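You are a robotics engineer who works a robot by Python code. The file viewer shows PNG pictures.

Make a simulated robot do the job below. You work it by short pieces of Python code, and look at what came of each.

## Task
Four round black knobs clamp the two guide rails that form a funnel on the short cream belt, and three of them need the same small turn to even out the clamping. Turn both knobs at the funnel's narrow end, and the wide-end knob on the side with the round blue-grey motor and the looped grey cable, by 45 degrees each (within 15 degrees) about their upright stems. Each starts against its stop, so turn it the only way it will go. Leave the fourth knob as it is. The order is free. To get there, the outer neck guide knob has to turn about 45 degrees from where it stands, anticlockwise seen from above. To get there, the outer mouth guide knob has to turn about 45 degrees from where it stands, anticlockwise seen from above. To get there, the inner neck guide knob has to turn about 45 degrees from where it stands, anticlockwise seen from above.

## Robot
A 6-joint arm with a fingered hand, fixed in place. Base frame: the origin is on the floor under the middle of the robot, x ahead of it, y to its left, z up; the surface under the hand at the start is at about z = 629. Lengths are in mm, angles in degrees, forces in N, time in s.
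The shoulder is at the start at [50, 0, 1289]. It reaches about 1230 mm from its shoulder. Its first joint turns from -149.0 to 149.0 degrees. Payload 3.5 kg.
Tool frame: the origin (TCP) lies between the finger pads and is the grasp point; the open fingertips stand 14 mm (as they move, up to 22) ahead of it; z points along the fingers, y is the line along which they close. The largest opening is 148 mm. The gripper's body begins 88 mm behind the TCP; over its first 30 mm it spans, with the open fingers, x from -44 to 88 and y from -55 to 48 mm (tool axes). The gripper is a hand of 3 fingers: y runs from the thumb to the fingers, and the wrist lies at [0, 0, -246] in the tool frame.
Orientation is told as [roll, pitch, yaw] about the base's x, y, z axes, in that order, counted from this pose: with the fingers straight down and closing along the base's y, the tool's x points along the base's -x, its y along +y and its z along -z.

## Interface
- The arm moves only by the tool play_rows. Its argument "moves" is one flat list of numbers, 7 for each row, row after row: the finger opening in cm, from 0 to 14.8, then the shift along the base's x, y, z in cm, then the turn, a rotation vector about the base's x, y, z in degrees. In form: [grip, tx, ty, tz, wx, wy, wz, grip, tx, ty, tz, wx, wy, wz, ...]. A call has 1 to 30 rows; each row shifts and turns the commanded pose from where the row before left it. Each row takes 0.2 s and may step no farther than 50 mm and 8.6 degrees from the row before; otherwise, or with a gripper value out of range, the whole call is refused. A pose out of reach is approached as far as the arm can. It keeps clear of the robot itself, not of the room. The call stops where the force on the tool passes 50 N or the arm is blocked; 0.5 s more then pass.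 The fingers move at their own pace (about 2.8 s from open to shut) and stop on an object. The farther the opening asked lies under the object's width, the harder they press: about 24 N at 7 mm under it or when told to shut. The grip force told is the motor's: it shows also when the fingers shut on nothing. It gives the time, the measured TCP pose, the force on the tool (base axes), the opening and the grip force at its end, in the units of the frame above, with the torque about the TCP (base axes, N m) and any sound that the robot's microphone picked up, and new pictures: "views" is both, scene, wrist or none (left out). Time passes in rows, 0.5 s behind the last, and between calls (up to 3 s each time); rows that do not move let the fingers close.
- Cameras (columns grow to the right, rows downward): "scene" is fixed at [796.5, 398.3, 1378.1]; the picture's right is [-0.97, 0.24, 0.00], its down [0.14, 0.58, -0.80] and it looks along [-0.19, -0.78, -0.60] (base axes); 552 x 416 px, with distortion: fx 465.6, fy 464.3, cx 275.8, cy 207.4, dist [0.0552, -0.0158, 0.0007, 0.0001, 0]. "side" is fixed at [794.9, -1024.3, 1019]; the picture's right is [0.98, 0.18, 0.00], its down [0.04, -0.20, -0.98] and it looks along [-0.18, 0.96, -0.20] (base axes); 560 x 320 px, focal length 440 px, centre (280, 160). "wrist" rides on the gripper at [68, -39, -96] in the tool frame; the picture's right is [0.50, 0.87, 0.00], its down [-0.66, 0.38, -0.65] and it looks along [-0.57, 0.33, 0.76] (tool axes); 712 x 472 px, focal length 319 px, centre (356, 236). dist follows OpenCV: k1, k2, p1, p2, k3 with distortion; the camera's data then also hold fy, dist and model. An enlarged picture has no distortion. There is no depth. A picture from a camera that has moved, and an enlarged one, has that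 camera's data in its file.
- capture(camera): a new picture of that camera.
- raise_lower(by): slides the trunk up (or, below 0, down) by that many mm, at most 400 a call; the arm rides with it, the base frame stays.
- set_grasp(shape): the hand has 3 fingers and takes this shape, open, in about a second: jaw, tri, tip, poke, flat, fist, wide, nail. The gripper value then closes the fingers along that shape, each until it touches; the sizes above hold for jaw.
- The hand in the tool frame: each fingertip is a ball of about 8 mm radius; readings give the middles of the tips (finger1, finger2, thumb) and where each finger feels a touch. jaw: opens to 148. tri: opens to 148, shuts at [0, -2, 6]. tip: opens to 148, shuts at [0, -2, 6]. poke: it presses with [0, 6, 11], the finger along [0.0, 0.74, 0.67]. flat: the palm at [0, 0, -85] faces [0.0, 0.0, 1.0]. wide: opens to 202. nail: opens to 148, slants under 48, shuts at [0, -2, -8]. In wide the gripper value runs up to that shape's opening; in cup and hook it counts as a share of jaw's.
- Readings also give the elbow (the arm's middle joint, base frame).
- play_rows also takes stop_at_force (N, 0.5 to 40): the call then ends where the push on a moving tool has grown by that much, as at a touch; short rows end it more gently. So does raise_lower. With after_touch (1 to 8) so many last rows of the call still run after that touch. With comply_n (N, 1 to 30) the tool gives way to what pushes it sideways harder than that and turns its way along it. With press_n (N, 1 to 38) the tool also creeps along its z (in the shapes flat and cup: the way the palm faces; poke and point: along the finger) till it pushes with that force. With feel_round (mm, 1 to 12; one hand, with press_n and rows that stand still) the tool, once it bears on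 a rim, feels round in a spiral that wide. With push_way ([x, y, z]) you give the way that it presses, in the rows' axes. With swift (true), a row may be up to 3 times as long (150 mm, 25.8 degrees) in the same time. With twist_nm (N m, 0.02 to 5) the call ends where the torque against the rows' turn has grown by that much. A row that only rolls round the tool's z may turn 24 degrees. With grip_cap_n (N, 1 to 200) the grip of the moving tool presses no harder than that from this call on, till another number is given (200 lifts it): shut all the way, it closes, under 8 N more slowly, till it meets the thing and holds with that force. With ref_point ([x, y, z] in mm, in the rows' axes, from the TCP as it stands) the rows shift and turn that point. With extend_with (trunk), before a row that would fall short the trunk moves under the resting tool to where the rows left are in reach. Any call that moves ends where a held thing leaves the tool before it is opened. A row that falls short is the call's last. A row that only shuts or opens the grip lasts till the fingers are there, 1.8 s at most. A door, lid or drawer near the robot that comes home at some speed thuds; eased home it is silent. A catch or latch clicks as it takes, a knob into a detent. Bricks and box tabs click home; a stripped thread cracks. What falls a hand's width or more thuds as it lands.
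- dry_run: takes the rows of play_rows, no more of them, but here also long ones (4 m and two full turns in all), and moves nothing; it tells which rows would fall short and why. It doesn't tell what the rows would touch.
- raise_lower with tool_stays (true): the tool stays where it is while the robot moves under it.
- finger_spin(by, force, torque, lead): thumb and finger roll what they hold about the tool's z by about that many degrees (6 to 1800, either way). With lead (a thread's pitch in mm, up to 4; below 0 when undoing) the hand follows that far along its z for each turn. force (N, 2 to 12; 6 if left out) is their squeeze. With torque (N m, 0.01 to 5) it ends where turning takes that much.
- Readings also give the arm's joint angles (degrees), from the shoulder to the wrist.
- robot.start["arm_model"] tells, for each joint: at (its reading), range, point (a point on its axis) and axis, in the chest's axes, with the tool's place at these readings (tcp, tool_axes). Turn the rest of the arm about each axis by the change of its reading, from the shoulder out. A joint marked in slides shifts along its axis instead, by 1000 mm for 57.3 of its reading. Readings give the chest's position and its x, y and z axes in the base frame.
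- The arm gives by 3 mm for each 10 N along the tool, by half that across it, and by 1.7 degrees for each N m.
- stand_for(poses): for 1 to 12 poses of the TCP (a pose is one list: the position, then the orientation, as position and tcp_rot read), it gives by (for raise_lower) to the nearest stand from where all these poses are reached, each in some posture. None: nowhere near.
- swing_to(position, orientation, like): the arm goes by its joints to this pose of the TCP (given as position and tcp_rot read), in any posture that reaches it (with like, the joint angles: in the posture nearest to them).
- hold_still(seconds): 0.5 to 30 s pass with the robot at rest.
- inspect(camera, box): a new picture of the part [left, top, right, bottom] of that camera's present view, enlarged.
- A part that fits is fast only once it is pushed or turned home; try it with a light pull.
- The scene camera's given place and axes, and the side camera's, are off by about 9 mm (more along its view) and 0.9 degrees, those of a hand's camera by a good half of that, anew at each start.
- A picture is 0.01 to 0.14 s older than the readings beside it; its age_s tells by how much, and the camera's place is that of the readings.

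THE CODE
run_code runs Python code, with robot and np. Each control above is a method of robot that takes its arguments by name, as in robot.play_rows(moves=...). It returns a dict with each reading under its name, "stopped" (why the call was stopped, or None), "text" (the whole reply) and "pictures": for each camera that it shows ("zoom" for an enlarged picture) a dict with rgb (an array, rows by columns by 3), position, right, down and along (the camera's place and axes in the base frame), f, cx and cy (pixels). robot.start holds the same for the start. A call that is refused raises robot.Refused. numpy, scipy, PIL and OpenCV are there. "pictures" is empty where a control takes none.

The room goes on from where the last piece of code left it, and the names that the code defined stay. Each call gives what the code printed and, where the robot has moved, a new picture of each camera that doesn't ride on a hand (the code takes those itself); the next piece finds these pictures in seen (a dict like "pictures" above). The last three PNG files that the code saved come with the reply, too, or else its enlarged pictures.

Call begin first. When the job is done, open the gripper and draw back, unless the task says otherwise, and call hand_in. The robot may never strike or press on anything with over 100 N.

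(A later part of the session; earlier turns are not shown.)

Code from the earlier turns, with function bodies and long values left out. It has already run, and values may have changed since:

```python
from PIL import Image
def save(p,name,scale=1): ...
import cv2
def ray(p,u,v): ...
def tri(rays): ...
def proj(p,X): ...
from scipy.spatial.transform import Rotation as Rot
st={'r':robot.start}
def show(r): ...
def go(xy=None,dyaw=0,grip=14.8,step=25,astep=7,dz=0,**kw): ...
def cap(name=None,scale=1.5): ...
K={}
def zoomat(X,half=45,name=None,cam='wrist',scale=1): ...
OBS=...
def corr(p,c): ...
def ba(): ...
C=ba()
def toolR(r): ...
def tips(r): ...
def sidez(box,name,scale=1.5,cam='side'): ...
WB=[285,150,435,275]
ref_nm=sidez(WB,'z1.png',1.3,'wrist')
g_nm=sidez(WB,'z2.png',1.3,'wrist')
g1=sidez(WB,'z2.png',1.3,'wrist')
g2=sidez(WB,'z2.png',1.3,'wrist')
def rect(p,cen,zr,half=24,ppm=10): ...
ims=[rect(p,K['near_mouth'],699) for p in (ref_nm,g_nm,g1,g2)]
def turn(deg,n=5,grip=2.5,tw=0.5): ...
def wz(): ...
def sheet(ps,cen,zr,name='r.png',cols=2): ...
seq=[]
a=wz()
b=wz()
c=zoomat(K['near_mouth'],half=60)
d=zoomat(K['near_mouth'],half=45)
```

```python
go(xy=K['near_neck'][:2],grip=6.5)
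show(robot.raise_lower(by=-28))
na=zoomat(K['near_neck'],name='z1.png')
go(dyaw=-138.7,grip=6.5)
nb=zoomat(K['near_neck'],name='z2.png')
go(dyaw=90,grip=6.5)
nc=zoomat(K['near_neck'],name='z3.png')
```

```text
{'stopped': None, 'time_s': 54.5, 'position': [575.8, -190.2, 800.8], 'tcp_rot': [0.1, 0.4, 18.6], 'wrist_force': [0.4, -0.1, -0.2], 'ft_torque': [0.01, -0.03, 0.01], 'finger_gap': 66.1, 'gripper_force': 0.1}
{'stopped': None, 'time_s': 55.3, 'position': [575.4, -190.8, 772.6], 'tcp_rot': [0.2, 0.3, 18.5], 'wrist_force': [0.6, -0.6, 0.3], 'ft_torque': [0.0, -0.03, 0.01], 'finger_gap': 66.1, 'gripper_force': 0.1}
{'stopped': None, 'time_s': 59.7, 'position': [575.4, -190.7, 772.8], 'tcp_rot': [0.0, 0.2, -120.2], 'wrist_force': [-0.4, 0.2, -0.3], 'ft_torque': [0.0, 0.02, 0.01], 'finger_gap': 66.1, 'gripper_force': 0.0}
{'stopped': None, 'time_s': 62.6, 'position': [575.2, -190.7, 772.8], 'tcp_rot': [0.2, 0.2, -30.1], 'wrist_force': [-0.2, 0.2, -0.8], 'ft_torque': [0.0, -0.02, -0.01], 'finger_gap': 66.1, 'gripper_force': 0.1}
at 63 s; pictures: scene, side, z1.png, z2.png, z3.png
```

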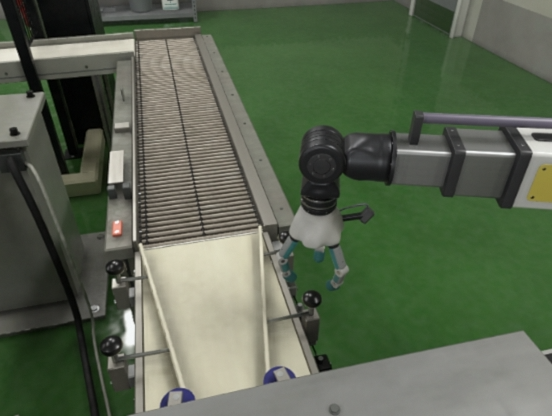

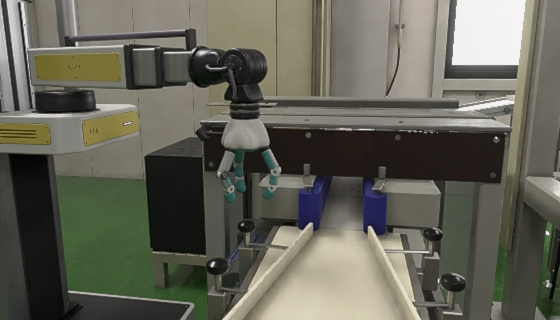

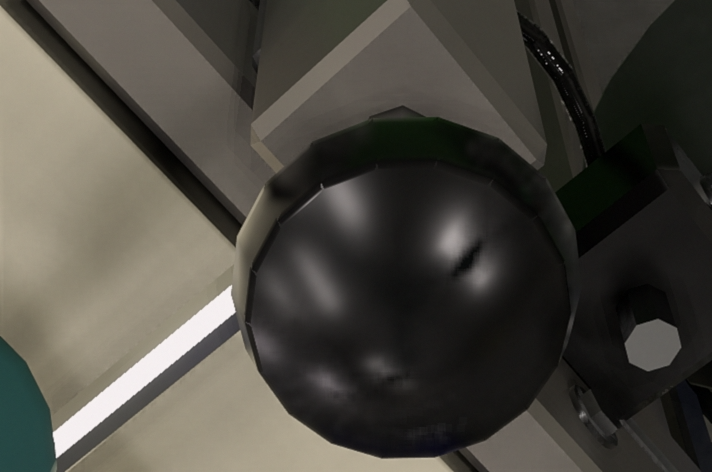

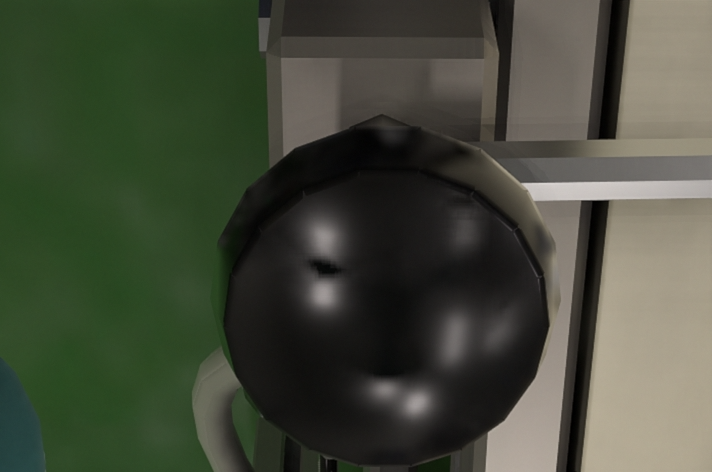

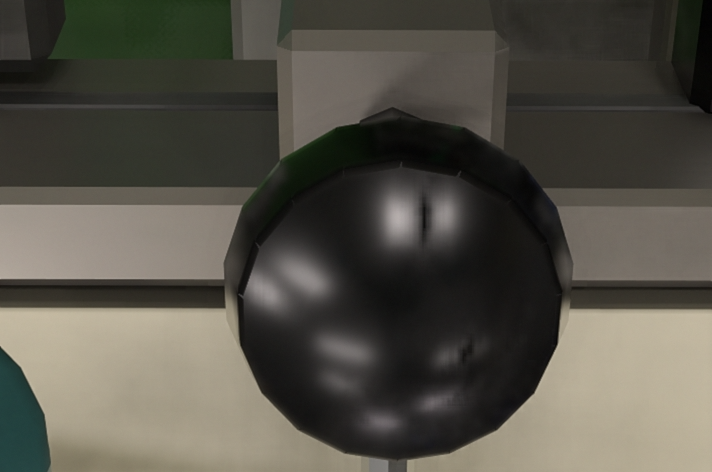

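```python
OBS+=[('near_neck',na,405.5,287,3),('near_neck',nb,386,296,3),('near_neck',nc,398,287,3)]
C=ba()
go(xy=K['near_neck'][:2],grip=6.5)
show(robot.raise_lower(by=-45))
go(xy=K['near_neck'][:2],grip=6.5)
show(robot.raise_lower(by=702+K['near_neck'][2]-K['near_mouth'][2]-st['r']['position'][2],stop_at_force=6))
ref_nn=sidez(WB,'z1.png',1.3,'wrist')
z=sidez([200,200,295,255],'z3.png')
```

```text
cam [-4.21 -4.58 -5.31  0.01  0.22  0.05] [0.48 2.71 3.09 0.13 0.14 0.18]
res [ 0.  -0.2 -0.4 -0.2  0.4  0.3 -1.3  0.6  0.3 -0.1  0.3 -0.4  0.3  0.5
  0.  -0.   0.6 -0.5  0.2  0.6  0.1  0.2  3.3 -0.2 -1.2  1.4  2.3 -1.4
 -0.  -0.2 -1.9  1.5 -1.6 -1.  -1.1 -0.6 -1.1 -1.1 -1.3  0.   0.4  0.1]
near_mouth [ 574.8 -379.1  694.1] [0.2 0.2 4.3]
near_neck [ 574.3 -189.   693.9] [0.2 0.2 4.3]
far_mouth [ 945.5 -372.5  693.4] [2.9 1.6 5.2]
far_neck [ 946.  -172.2  694.5] [1.9 1.5 4.5]
{'stopped': None, 'time_s': 63.0, 'position': [574.2, -189.0, 772.5], 'tcp_rot': [0.2, 0.2, -30.2], 'wrist_force': [0.5, 0.4, -0.2], 'ft_torque': [-0.02, 0.04, -0.04], 'finger_gap': 66.1, 'gripper_force': 0.0}
{'stopped': None, 'time_s': 64.2, 'position': [574.7, -189.2, 728.2], 'tcp_rot': [0.1, 0.1, -30.3], 'wrist_force': [-0.1, 0.0, -0.9], 'ft_torque': [0.02, 0.02, 0.0], 'finger_gap': 66.1, 'gripper_force': 0.1}
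{'stopped': None, 'time_s': 64.4, 'position': [574.7, -189.2, 728.3], 'tcp_rot': [0.1, 0.1, -30.3], 'wrist_force': [-0.7, 0.6, 0.1], 'ft_torque': [-0.03, -0.02, 0.0], 'finger_gap': 66.1, 'gripper_force': 0.0}
{'stopped': None, 'time_s': 66.5, 'position': [574.9, -188.9, 701.4], 'tcp_rot': [0.1, 0.1, -30.3], 'wrist_force': [-0.6, 0.5, 0.8], 'ft_torque': [0.02, 0.01, -0.03], 'finger_gap': 66.1, 'gripper_force': 0.2}
at 67 s; pictures: scene, side, z1.png, z3.png
```

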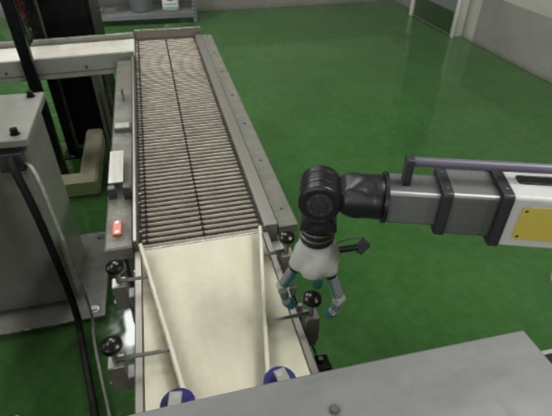

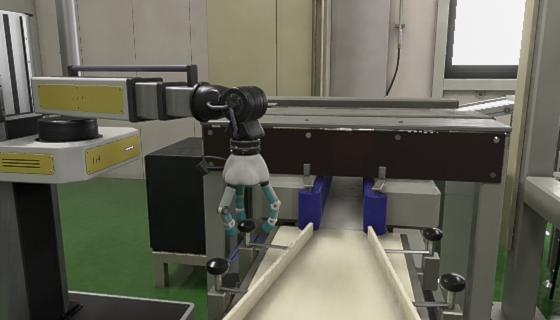

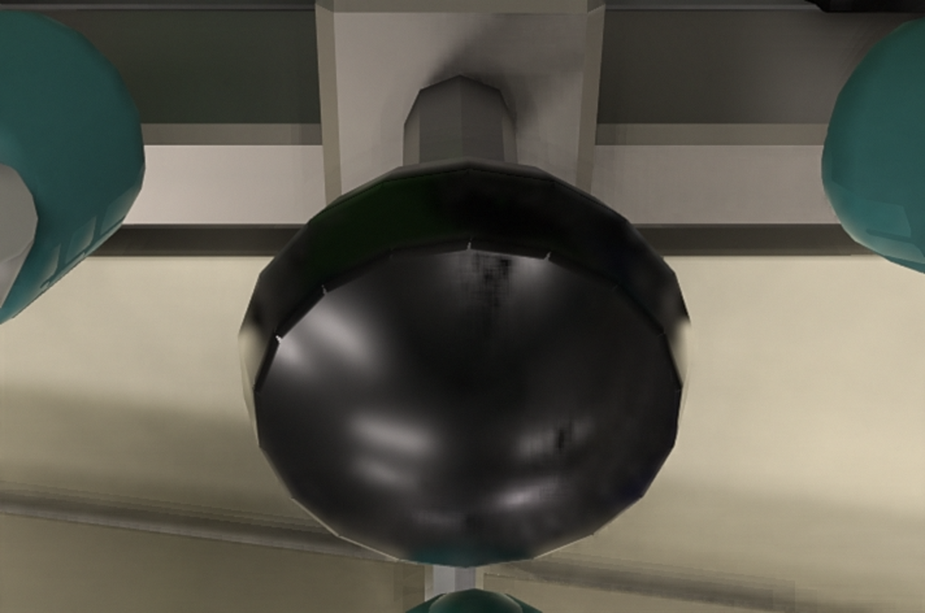

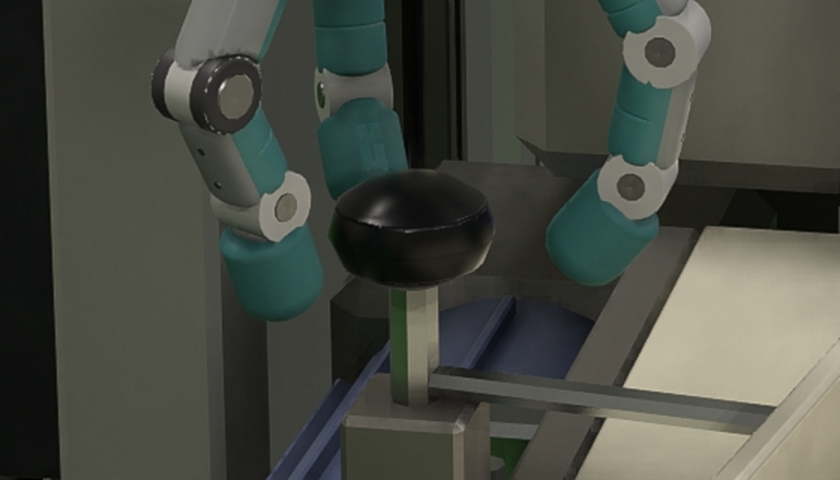

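```python
r=show(robot.play_rows(moves=[4.6,0,0,0,0,0,0]*2))
r=show(robot.play_rows(moves=[2.5,0,0,0,0,0,0]*5)); print(r.get('touch'))
seq=[wz()]
for i in range(3):
    r=turn(8,tw=0.6); seq.append(wz())
    if r['stopped'] or abs(r['ft_torque'][2])>0.7: break
sheet(seq,K['near_neck'],699)
```

```text
{'stopped': None, 'time_s': 67.9, 'position': [574.9, -188.9, 701.6], 'tcp_rot': [0.1, 0.1, -30.3], 'wrist_force': [0.2, 0.4, 0.0], 'ft_torque': [-0.03, 0.0, 0.03], 'finger_gap': 44.6, 'gripper_force': 0.1}
{'stopped': None, 'time_s': 69.9, 'position': [575.0, -189.1, 701.0], 'tcp_rot': [0.0, 0.3, -30.2], 'wrist_force': [-1.5, -1.5, -9.1], 'ft_torque': [0.01, 0.07, 0.05], 'finger_gap': 32.6, 'gripper_force': 23.6}
[[15.6, 9.2, 4.5], [-16.9, 9.4, 4.5], [0.7, -21.0, 5.3]]
{'stopped': None, 'time_s': 71.4, 'position': [573.5, -188.2, 700.6], 'tcp_rot': [0.2, 0.5, -22.7], 'wrist_force': [-6.6, 1.0, -6.0], 'ft_torque': [-0.01, 0.08, -0.27], 'finger_gap': 32.6, 'gripper_force': 24.1}
{'stopped': None, 'time_s': 72.7, 'position': [573.0, -188.4, 700.9], 'tcp_rot': [0.1, 0.7, -15.0], 'wrist_force': [-8.7, -1.1, -12.9], 'ft_torque': [0.07, 0.08, -0.31], 'finger_gap': 32.5, 'gripper_force': 24.0}
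{'stopped': None, 'time_s': 74.2, 'position': [573.0, -188.2, 700.2], 'tcp_rot': [0.3, 0.6, -6.6], 'wrist_force': [-6.2, -2.2, -6.5], 'ft_torque': [0.05, 0.05, -0.3], 'finger_gap': 32.5, 'gripper_force': 24.0}
at 74 s; pictures: scene, side, r.png
```

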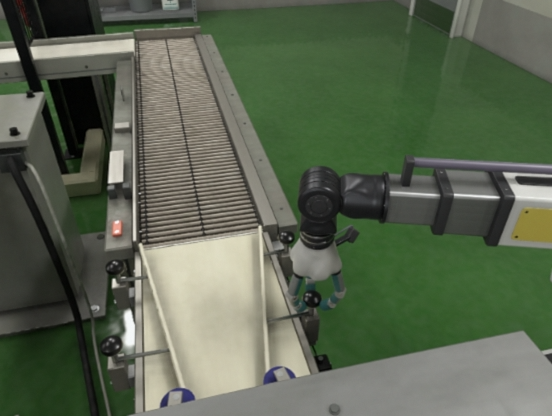

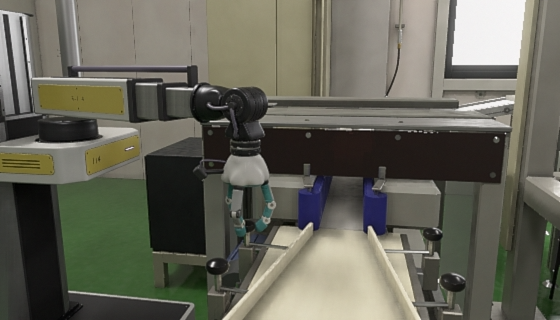

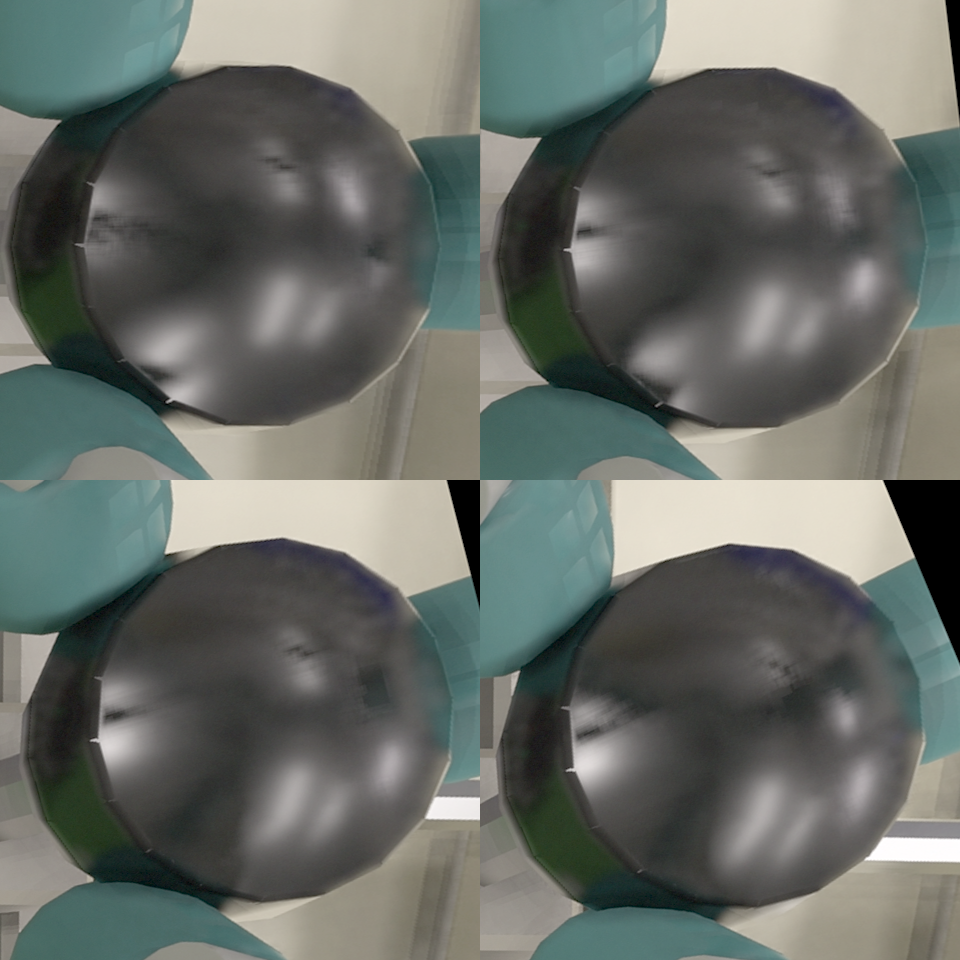

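```python
seq=[]
for i in range(4):
    r=turn(7,tw=0.5); seq.append(wz())
    if r['stopped'] or abs(r['ft_torque'][2])>0.7: break
sheet(seq,K['near_neck'],699)
```

```text
{'stopped': None, 'time_s': 75.5, 'position': [572.8, -188.4, 700.6], 'tcp_rot': [0.0, 0.5, 0.3], 'wrist_force': [-6.5, -1.8, -13.9], 'ft_torque': [0.04, 0.11, -0.3], 'finger_gap': 32.5, 'gripper_force': 24.0}
{'stopped': None, 'time_s': 76.7, 'position': [573.5, -189.6, 701.4], 'tcp_rot': [0.1, 0.8, 7.2], 'wrist_force': [-7.0, -1.3, -12.1], 'ft_torque': [0.01, 0.12, -0.32], 'finger_gap': 32.4, 'gripper_force': 23.8}
{'stopped': None, 'time_s': 77.9, 'position': [573.4, -189.9, 701.0], 'tcp_rot': [0.2, 0.5, 14.1], 'wrist_force': [-7.3, -3.2, -7.2], 'ft_torque': [-0.03, 0.08, -0.28], 'finger_gap': 32.3, 'gripper_force': 24.0}
{'stopped': None, 'time_s': 79.3, 'position': [572.4, -189.6, 702.3], 'tcp_rot': [0.1, 0.7, 20.9], 'wrist_force': [-8.0, -2.7, -15.4], 'ft_torque': [0.04, 0.16, -0.3], 'finger_gap': 32.3, 'gripper_force': 24.4}
at 79 s; pictures: scene, side, r.png
```

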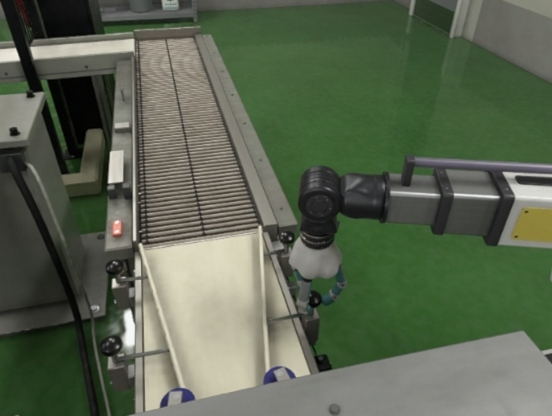

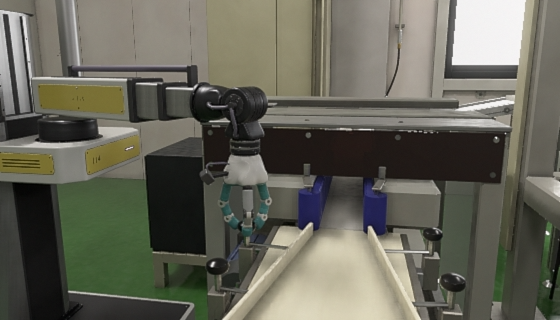

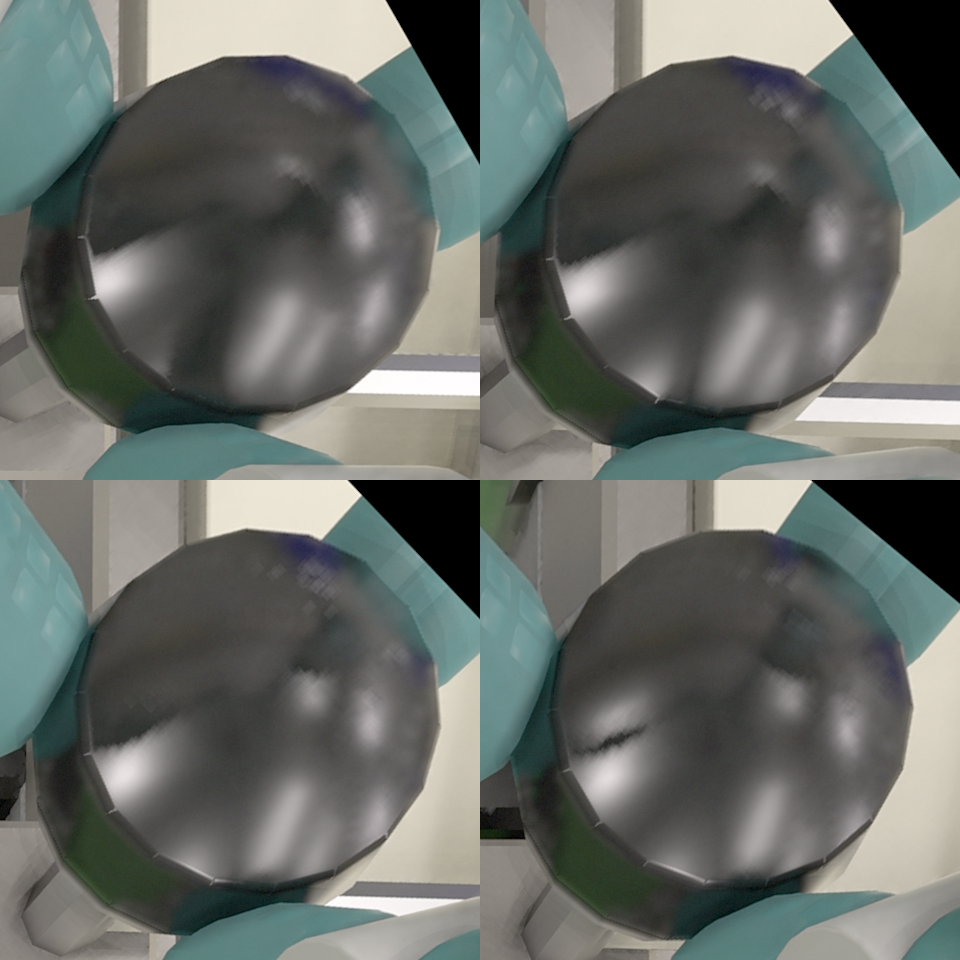

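```python
turn(5,n=3); a=wz()
show(robot.play_rows(moves=[6.5,0,0,0,0,0,0]*4)); b=wz()
show(robot.raise_lower(by=30)); c=zoomat(K['near_neck'],half=60)
show(robot.raise_lower(by=90)); d=zoomat(K['near_neck'],half=45)
sheet([a,b,c,d],K['near_neck'],699)
```

```text
{'stopped': None, 'time_s': 80.3, 'position': [572.4, -189.7, 701.8], 'tcp_rot': [0.2, 0.7, 26.1], 'wrist_force': [-7.2, -5.0, -7.3], 'ft_torque': [-0.03, 0.1, -0.29], 'finger_gap': 32.3, 'gripper_force': 23.5}
{'stopped': None, 'time_s': 83.2, 'position': [572.0, -190.0, 702.0], 'tcp_rot': [0.2, 0.8, 25.6], 'wrist_force': [0.1, -1.0, 0.8], 'ft_torque': [0.0, 0.01, 0.03], 'finger_gap': 63.8, 'gripper_force': 0.0}
{'stopped': None, 'time_s': 84.2, 'position': [572.4, -189.2, 731.2], 'tcp_rot': [0.2, 0.8, 25.7], 'wrist_force': [-0.6, -0.9, 0.9], 'ft_torque': [0.03, -0.02, 0.03], 'finger_gap': 63.8, 'gripper_force': 0.0}
{'stopped': None, 'time_s': 85.8, 'position': [571.3, -190.7, 821.6], 'tcp_rot': [0.2, 0.8, 25.7], 'wrist_force': [-0.6, 0.1, -0.5], 'ft_torque': [-0.01, 0.01, 0.02], 'finger_gap': 63.8, 'gripper_force': 0.1}
at 86 s; pictures: scene, side, r.png
```

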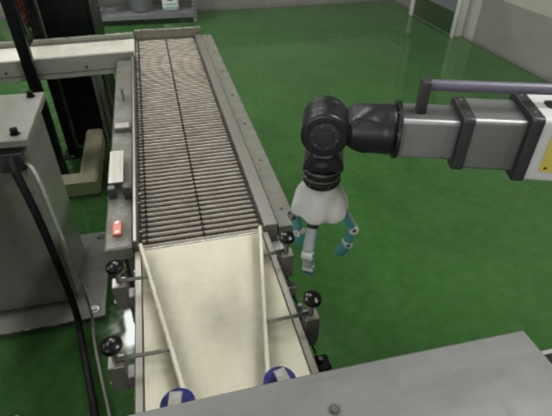

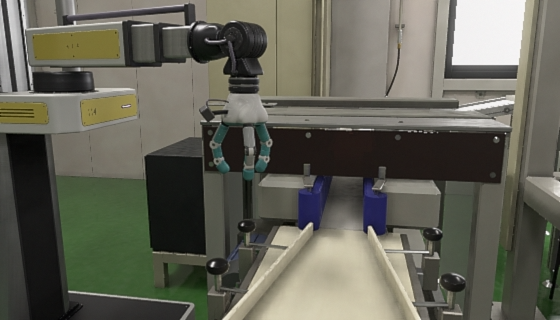

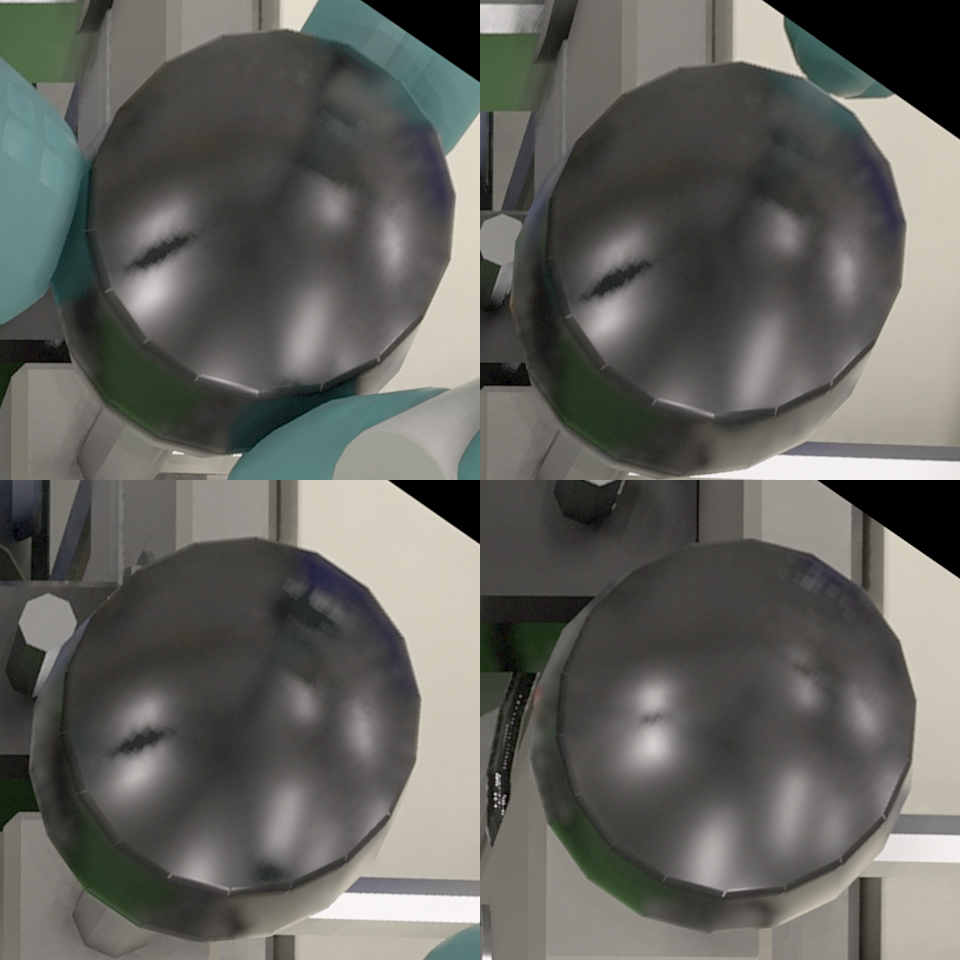

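```python
def level(grip=6.5):
    r=st['r']; R=Rot.from_euler('xyz',r['tcp_rot'],degrees=True); Rt=Rot.from_euler('xyz',[0,0,r['tcp_rot'][2]],degrees=True)
    rv=(Rt*R.inv()).as_rotvec(degrees=True)
    return show(robot.play_rows(moves=[grip,0,0,0,*map(float,rv)]))
level()
go(xy=K['far_neck'][:2],dyaw=-55.7,grip=6.5,step=20)
wf=cap('w.png')
print(st['r']['text'])
```

```text
{'stopped': None, 'time_s': 86.4, 'position': [570.4, -190.1, 822.3], 'tcp_rot': [0.2, -0.1, 25.6], 'wrist_force': [-0.3, 0.1, -0.4], 'ft_torque': [0.01, 0.04, -0.01], 'finger_gap': 63.8, 'gripper_force': 0.0}
{'stopped': None, 'time_s': 90.8, 'position': [947.7, -173.6, 821.5], 'tcp_rot': [-0.1, 0.0, -30.1], 'wrist_force': [0.2, 0.6, -0.4], 'ft_torque': [0.03, 0.0, 0.01], 'finger_gap': 63.8, 'gripper_force': 0.1}
time_s: 90.8
position: [947.7, -173.6, 821.5]
tcp_rot: [-0.1, 0.0, -30.1]
wrist_force: [0.2, 0.6, -0.4]
ft_torque: [0.03, 0.0, 0.01]
finger_gap: 63.8
gripper_force: 0.1
shape: tri
fingertips: [[35.2, 20.3, 5.7], [-35.3, 20.1, 5.9], [-0.1, -40.6, 5.7]]
joint angles: [10.9, 0.0, 13.6, 13.6, 0.0, -90.0, -71.0]
elbow: [847.4, -153.8, 1067.7]
joints allow a turn about the tool's z of: [240.0, -100.0]
trunk travel left (down, up): [-582.0, 388.0]
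chest position: [0.8, 0.6, 1066.4]
chest axes: [[1.0, 0.0, -0.0001], [0.0, 1.0, 0.0], [0.0001, 0.0, 1.0]]
at 91 s; pictures: scene, side, w.png
```

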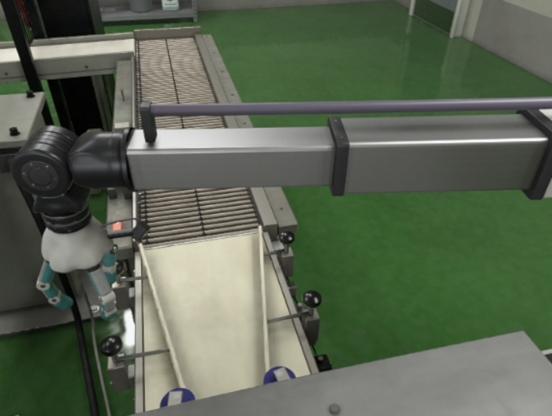

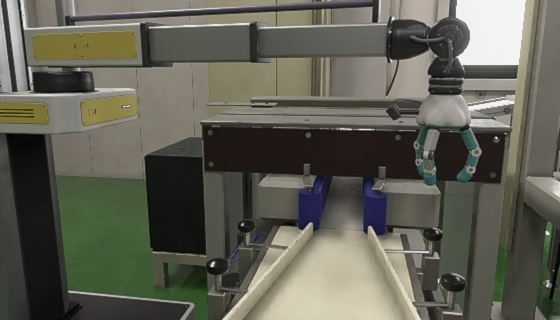

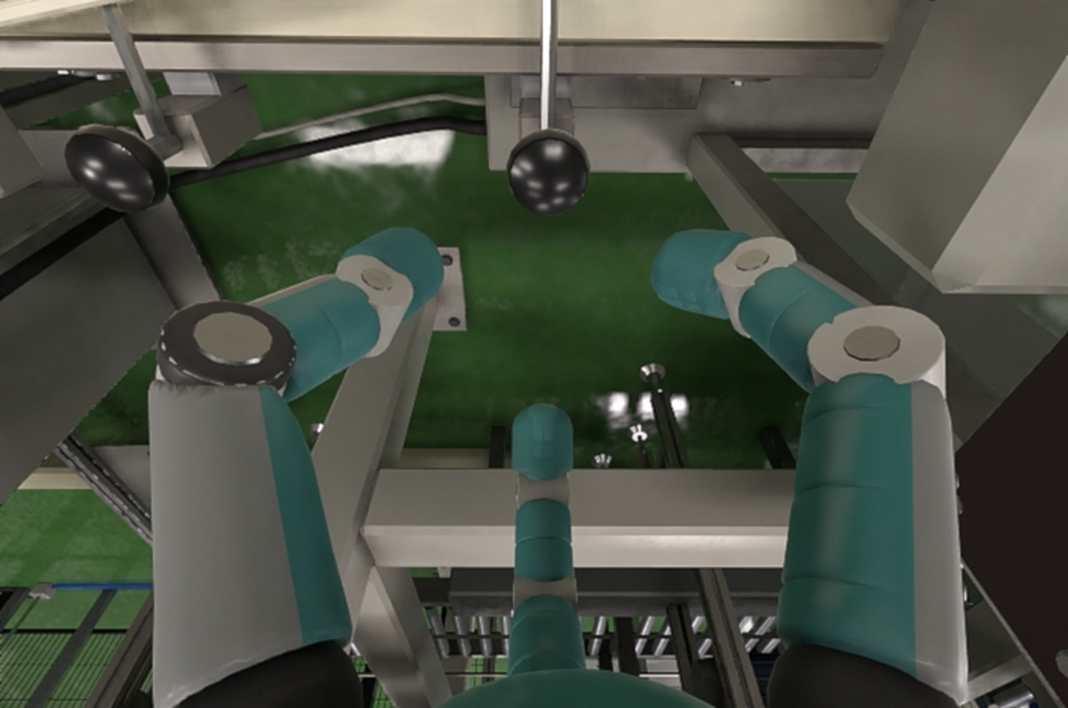

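```python
show(robot.raise_lower(by=-49,stop_at_force=10))
def zoomc(X,half=50,name=None):
    p=corr(robot.capture(camera='wrist')['pictures']['wrist'],C)
    u,v=proj(p,X);H,W=p['rgb'].shape[:2];hw=half*W/H
    l=int(round(np.clip(u-hw,0,W-2*hw)));t=int(round(np.clip(v-half,0,H-2*half)))
    z=robot.inspect(camera='wrist',box=[l,t,int(l+2*hw),int(t+2*half)])['pictures']['zoom']
    if name: save(z,name)
    return z
go(dyaw=-90,grip=6.5); fa=zoomc(K['far_neck'],45,'z1.png')
go(dyaw=90,grip=6.5); fb=zoomc(K['far_neck'],45,'z2.png')
```

```text
{'stopped': None, 'time_s': 94.3, 'position': [947.5, -174.2, 772.6], 'tcp_rot': [0.0, 0.0, -29.9], 'wrist_force': [-0.8, 0.3, -0.1], 'ft_torque': [-0.01, 0.01, 0.01], 'finger_gap': 63.8, 'gripper_force': 0.0}
{'stopped': None, 'time_s': 97.3, 'position': [948.3, -173.2, 773.7], 'tcp_rot': [-0.1, -0.2, -120.1], 'wrist_force': [0.4, 0.5, 0.2], 'ft_torque': [0.02, 0.0, -0.02], 'finger_gap': 63.8, 'gripper_force': 0.0}
{'stopped': None, 'time_s': 100.2, 'position': [948.5, -173.5, 773.7], 'tcp_rot': [-0.1, -0.1, -30.0], 'wrist_force': [-0.1, -0.5, 0.5], 'ft_torque': [-0.01, -0.01, 0.01], 'finger_gap': 63.8, 'gripper_force': 0.0}
at 100 s; pictures: scene, side, z1.png, z2.png
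```

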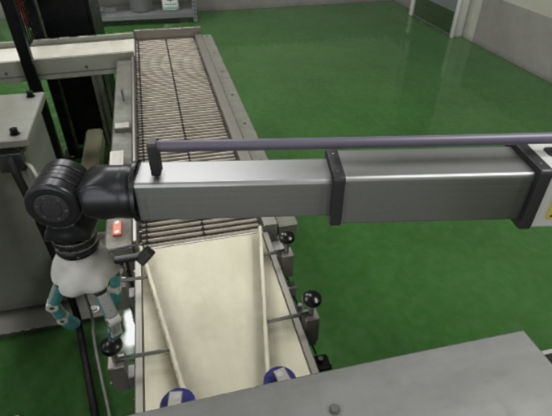

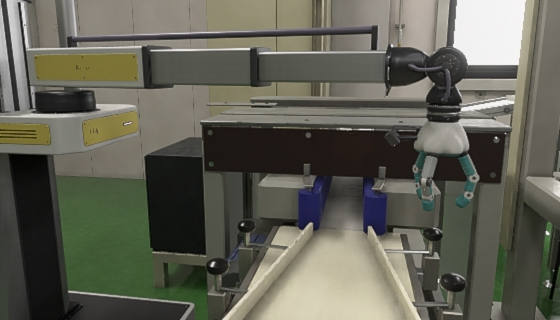

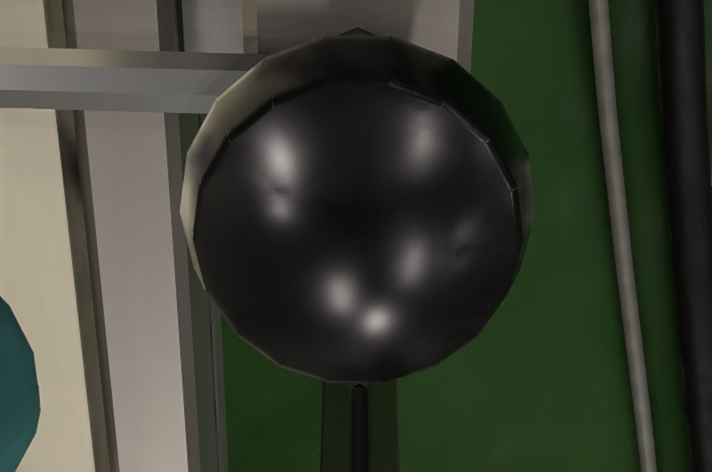

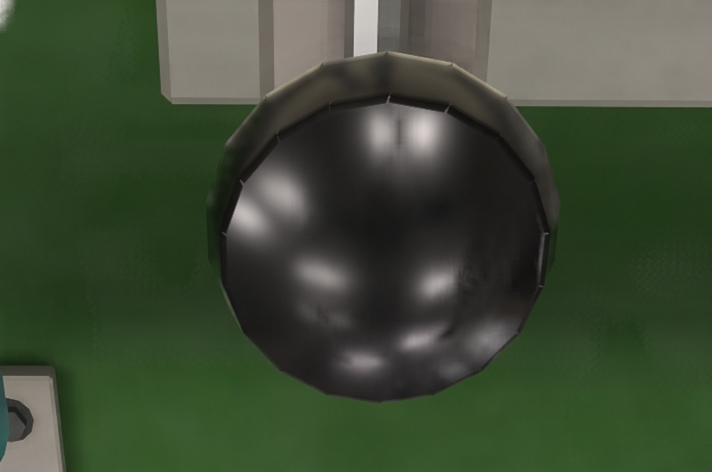

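```python
OBS+=[('far_neck',fa,357.5,209,3),('far_neck',fb,383,226.5,3),('far_neck',wf,548/1.5,172/1.5,0.7),('far_mouth',wf,117/1.5,167/1.5,1)]
C=ba()
go(xy=K['far_neck'][:2],grip=6.5)
show(robot.raise_lower(by=-42,stop_at_force=8))
go(xy=K['far_neck'][:2],grip=6.5)
z=sidez([385,190,490,255],'z3.png')
w10=cap('w.png')
```

```text
cam [-4.74 -4.34 -4.79  0.12  0.42 -0.23] [0.37 2.64 3.03 0.08 0.09 0.11]
res [-0.1 -0.5 -0.8  0.3 -0.1  0.  -1.4  0.4 -0.1  0.6  1.2 -0.8 -0.   0.2
 -0.3  0.   1.3 -0.3  0.6  0.   0.   0.1  3.7 -0.2 -0.8  1.4  2.6 -1.4
  0.1 -0.3 -1.6  1.3 -1.4 -0.9 -0.9 -0.7 -0.7 -0.5 -0.7 -0.2 -0.1  1.4
 -0.2  0.5 -1.2 -1.1 -1.2  0.2  0.8 -0.5]
near_mouth [ 574.8 -379.1  694. ] [0.2 0.2 4.1]
near_neck [ 574.3 -189.   693.8] [0.2 0.2 4.1]
far_mouth [ 944.3 -370.3  693.1] [0.9 1.1 4.3]
far_neck [ 945.3 -169.6  693. ] [0.3 0.3 4.1]
{'stopped': None, 'time_s': 100.7, 'position': [944.9, -170.6, 773.3], 'tcp_rot': [0.0, -0.1, -30.2], 'wrist_force': [0.1, 0.0, 0.0], 'ft_torque': [-0.02, 0.03, 0.03], 'finger_gap': 63.8, 'gripper_force': 0.2}
{'stopped': None, 'time_s': 103.8, 'position': [946.2, -169.1, 729.3], 'tcp_rot': [0.0, -0.1, -30.2], 'wrist_force': [-0.4, 0.4, -0.6], 'ft_torque': [-0.01, -0.01, 0.0], 'finger_gap': 63.8, 'gripper_force': 0.0}
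{'stopped': None, 'time_s': 104.3, 'position': [944.5, -170.9, 730.3], 'tcp_rot': [0.0, -0.1, -30.2], 'wrist_force': [-0.4, 0.7, 0.3], 'ft_torque': [0.0, 0.0, 0.0], 'finger_gap': 63.8, 'gripper_force': 0.0}
at 104 s; pictures: scene, side, z3.png, w.png
```

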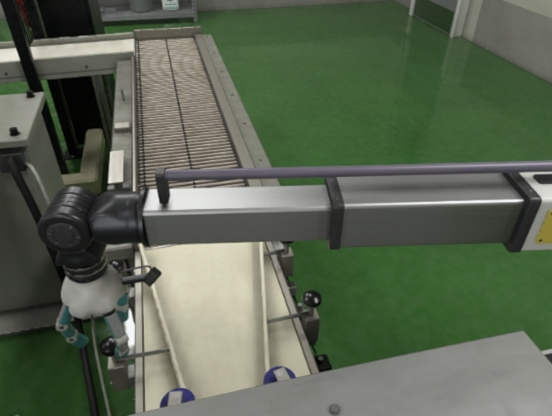

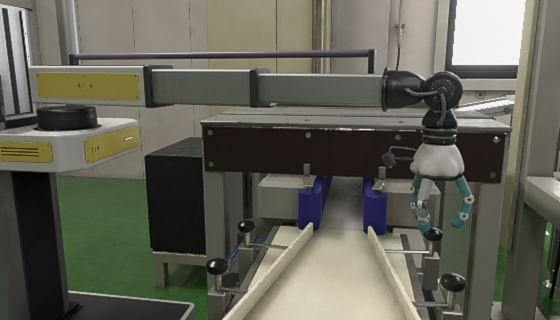

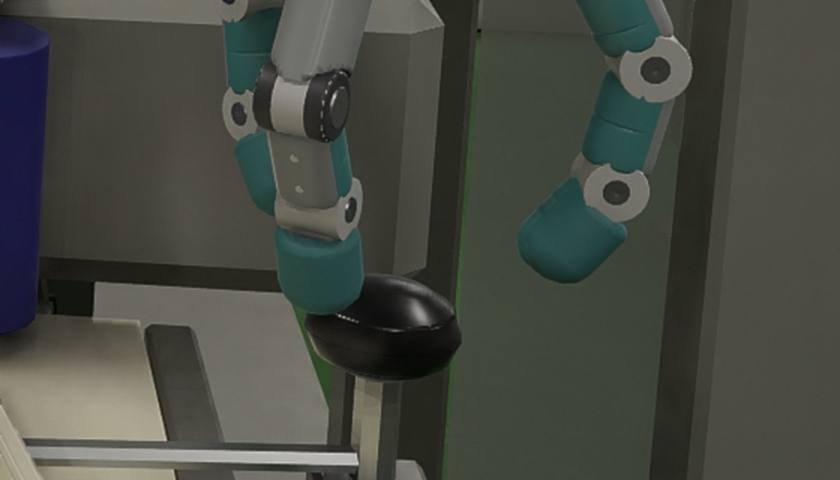

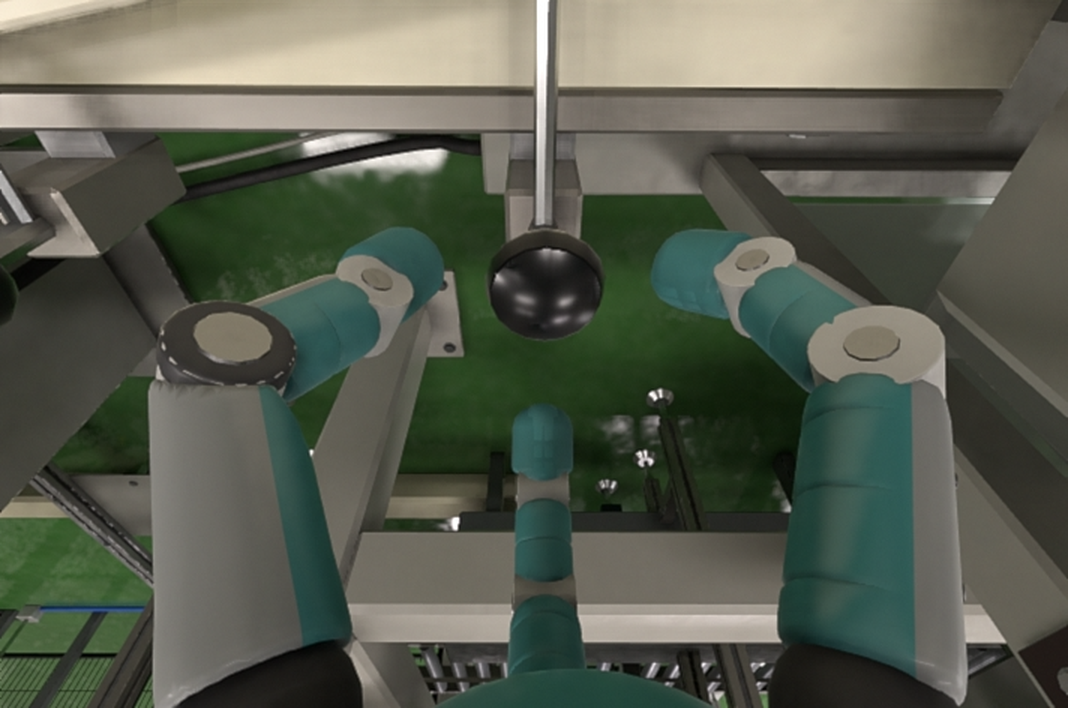

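```python
show(robot.raise_lower(by=702.5-st['r']['position'][2],stop_at_force=6))
if np.linalg.norm(np.array(st['r']['position'][:2])-K['far_neck'][:2])>1.2: go(xy=K['far_neck'][:2],grip=6.5)
ref_fn=sidez(WB,'z1.png',1.3,'wrist')
z=sidez([385,200,490,265],'z3.png')
```

```text
{'stopped': None, 'time_s': 106.5, 'position': [944.5, -170.5, 702.4], 'tcp_rot': [0.0, -0.1, -30.2], 'wrist_force': [-1.2, -0.2, -0.3], 'ft_torque': [-0.02, -0.01, 0.01], 'finger_gap': 63.8, 'gripper_force': 0.0}
at 107 s; pictures: scene, side, z1.png, z3.png
```

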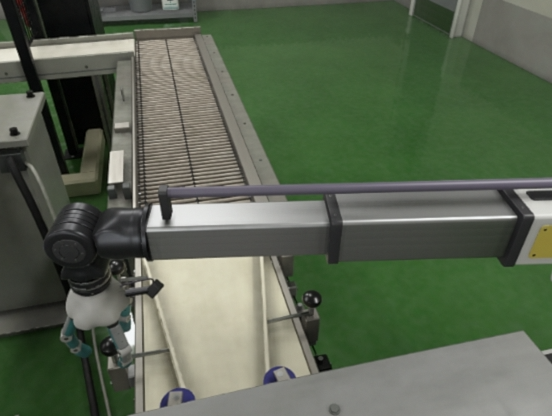

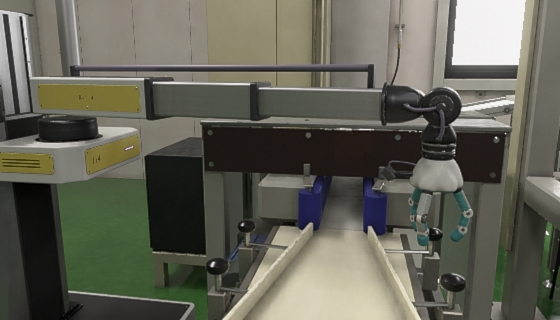

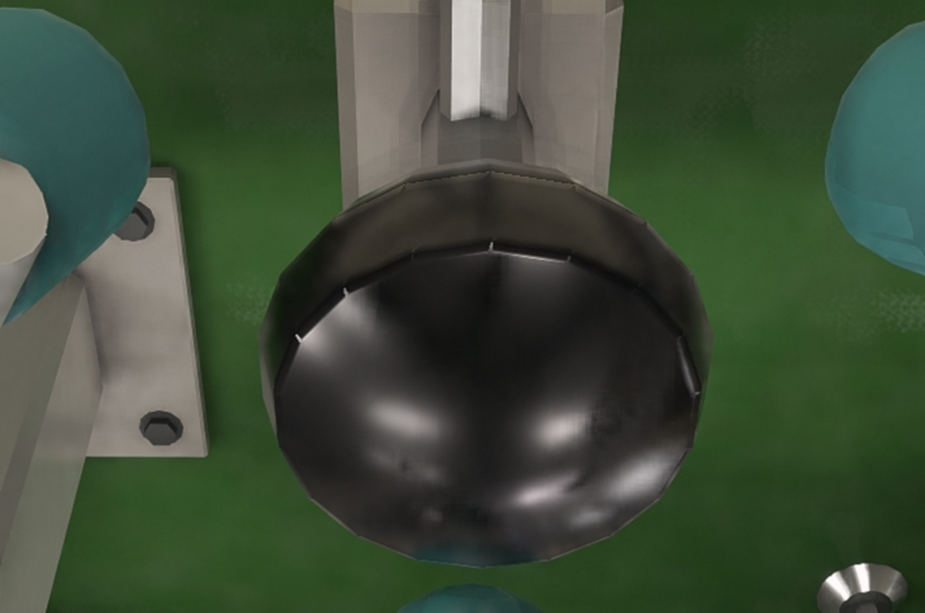

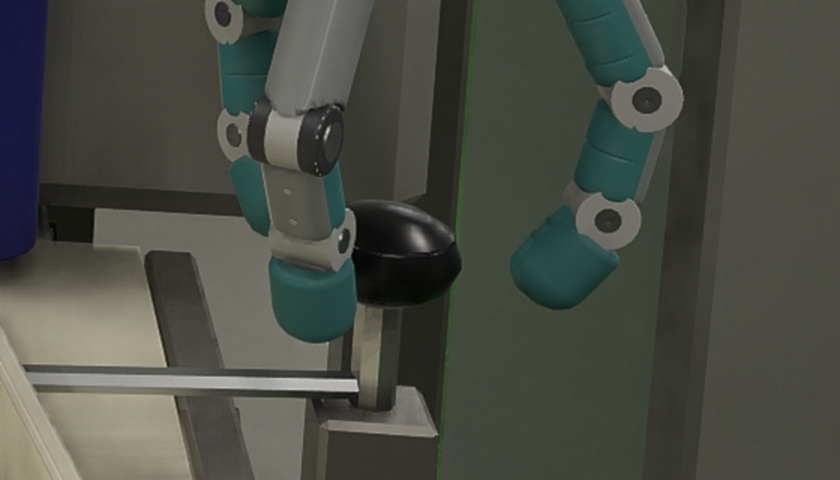

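```python
r=show(robot.play_rows(moves=[4.6,0,0,0,0,0,0]*2))
r=show(robot.play_rows(moves=[2.5,0,0,0,0,0,0]*5)); print(r.get('touch'))
seq=[wz()]
for i in range(3):
    r=turn(8,tw=0.6); seq.append(wz())
    if r['stopped'] or abs(r['ft_torque'][2])>0.5: break
sheet(seq,K['far_neck'],699)
```

```text
{'stopped': None, 'time_s': 107.8, 'position': [944.4, -170.5, 702.6], 'tcp_rot': [0.0, -0.1, -30.2], 'wrist_force': [0.5, -0.5, -0.6], 'ft_torque': [0.02, -0.02, 0.03], 'finger_gap': 44.9, 'gripper_force': 0.0}
{'stopped': None, 'time_s': 109.5, 'position': [945.1, -170.9, 700.8], 'tcp_rot': [-0.1, -0.1, -30.4], 'wrist_force': [0.1, -0.8, -2.6], 'ft_torque': [-0.07, 0.02, -0.03], 'finger_gap': 34.4, 'gripper_force': 23.8}
[[17.9, 10.0, 4.8], [-16.8, 10.7, 4.9], [-0.7, -19.5, 5.4]]
{'stopped': None, 'time_s': 110.9, 'position': [943.4, -170.4, 701.3], 'tcp_rot': [-0.1, 0.2, -22.2], 'wrist_force': [-1.5, 0.1, -4.5], 'ft_torque': [-0.04, 0.07, -0.31], 'finger_gap': 34.3, 'gripper_force': 23.8}
{'stopped': None, 'time_s': 112.5, 'position': [944.7, -169.9, 702.3], 'tcp_rot': [-0.2, 0.3, -14.6], 'wrist_force': [-1.4, 1.5, -3.0], 'ft_torque': [-0.03, 0.0, -0.3], 'finger_gap': 34.3, 'gripper_force': 24.1}
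{'stopped': None, 'time_s': 114.0, 'position': [944.9, -170.0, 702.2], 'tcp_rot': [0.0, 0.2, -6.6], 'wrist_force': [-2.5, 0.9, -4.7], 'ft_torque': [-0.01, 0.04, -0.33], 'finger_gap': 34.3, 'gripper_force': 24.4}
at 114 s; pictures: scene, side, r.png
```

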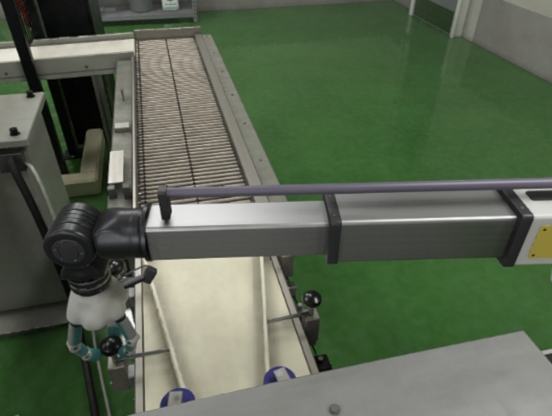

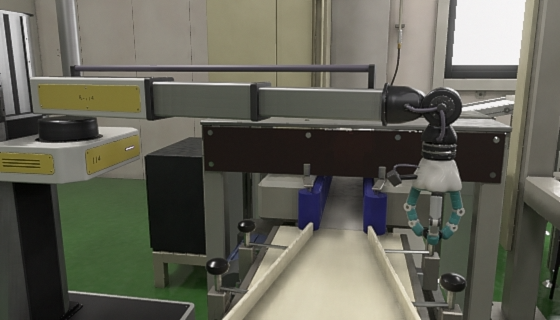

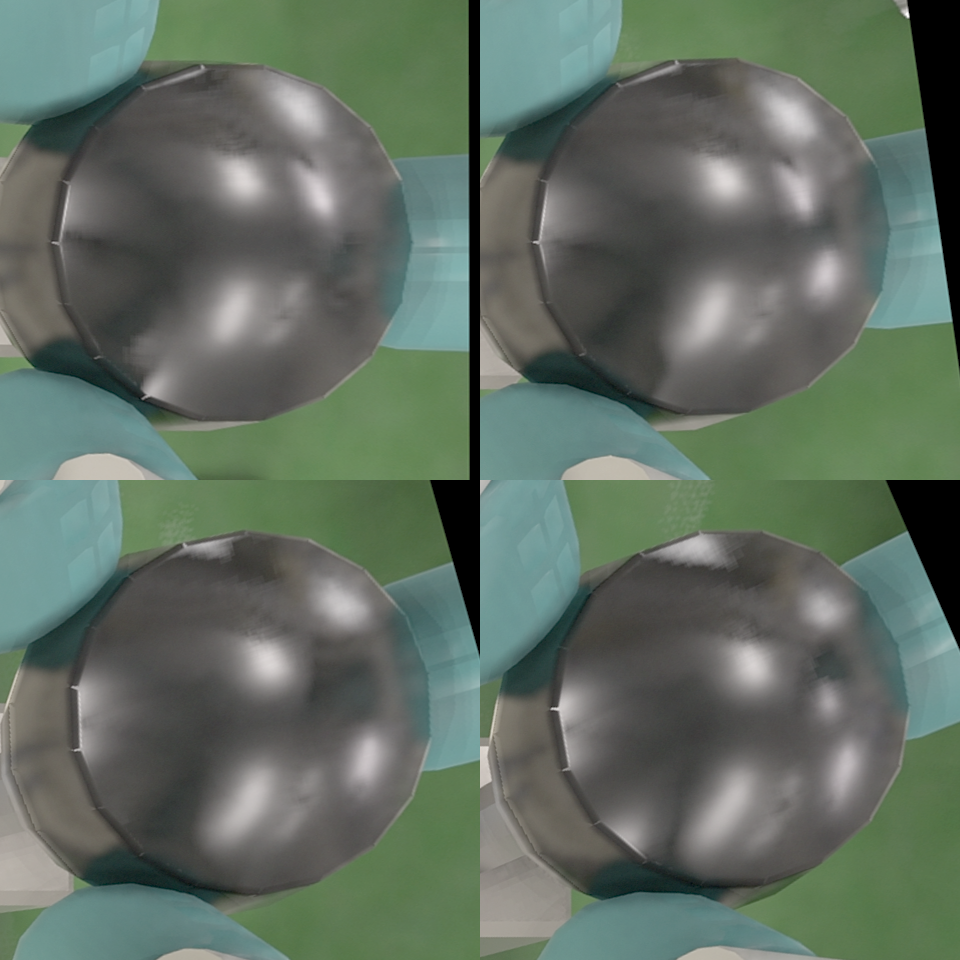

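```python
seq=[]
for i in range(4):
    r=turn(6.1,n=4,tw=0.5); seq.append(wz())
    if r['stopped'] or abs(r['ft_torque'][2])>0.5: break
sheet(seq,K['far_neck'],699)
```

```text
{'stopped': None, 'time_s': 115.0, 'position': [945.0, -169.9, 702.2], 'tcp_rot': [-0.1, 0.2, -0.4], 'wrist_force': [1.0, 0.4, -4.4], 'ft_torque': [-0.03, 0.02, -0.32], 'finger_gap': 34.4, 'gripper_force': 23.9}
{'stopped': None, 'time_s': 116.0, 'position': [944.9, -169.9, 702.1], 'tcp_rot': [-0.1, 0.1, 5.6], 'wrist_force': [2.3, -0.4, -3.8], 'ft_torque': [-0.02, 0.01, -0.33], 'finger_gap': 34.5, 'gripper_force': 24.3}
{'stopped': None, 'time_s': 117.1, 'position': [944.9, -169.8, 702.0], 'tcp_rot': [0.1, 0.1, 11.6], 'wrist_force': [2.6, -0.8, -4.7], 'ft_torque': [-0.04, 0.0, -0.31], 'finger_gap': 34.7, 'gripper_force': 24.3}
{'stopped': None, 'time_s': 118.2, 'position': [945.1, -169.9, 702.1], 'tcp_rot': [-0.1, 0.1, 17.6], 'wrist_force': [-0.1, 0.0, -5.0], 'ft_torque': [-0.04, 0.02, -0.27], 'finger_gap': 34.7, 'gripper_force': 24.1}
at 118 s; pictures: scene, side, r.png
```

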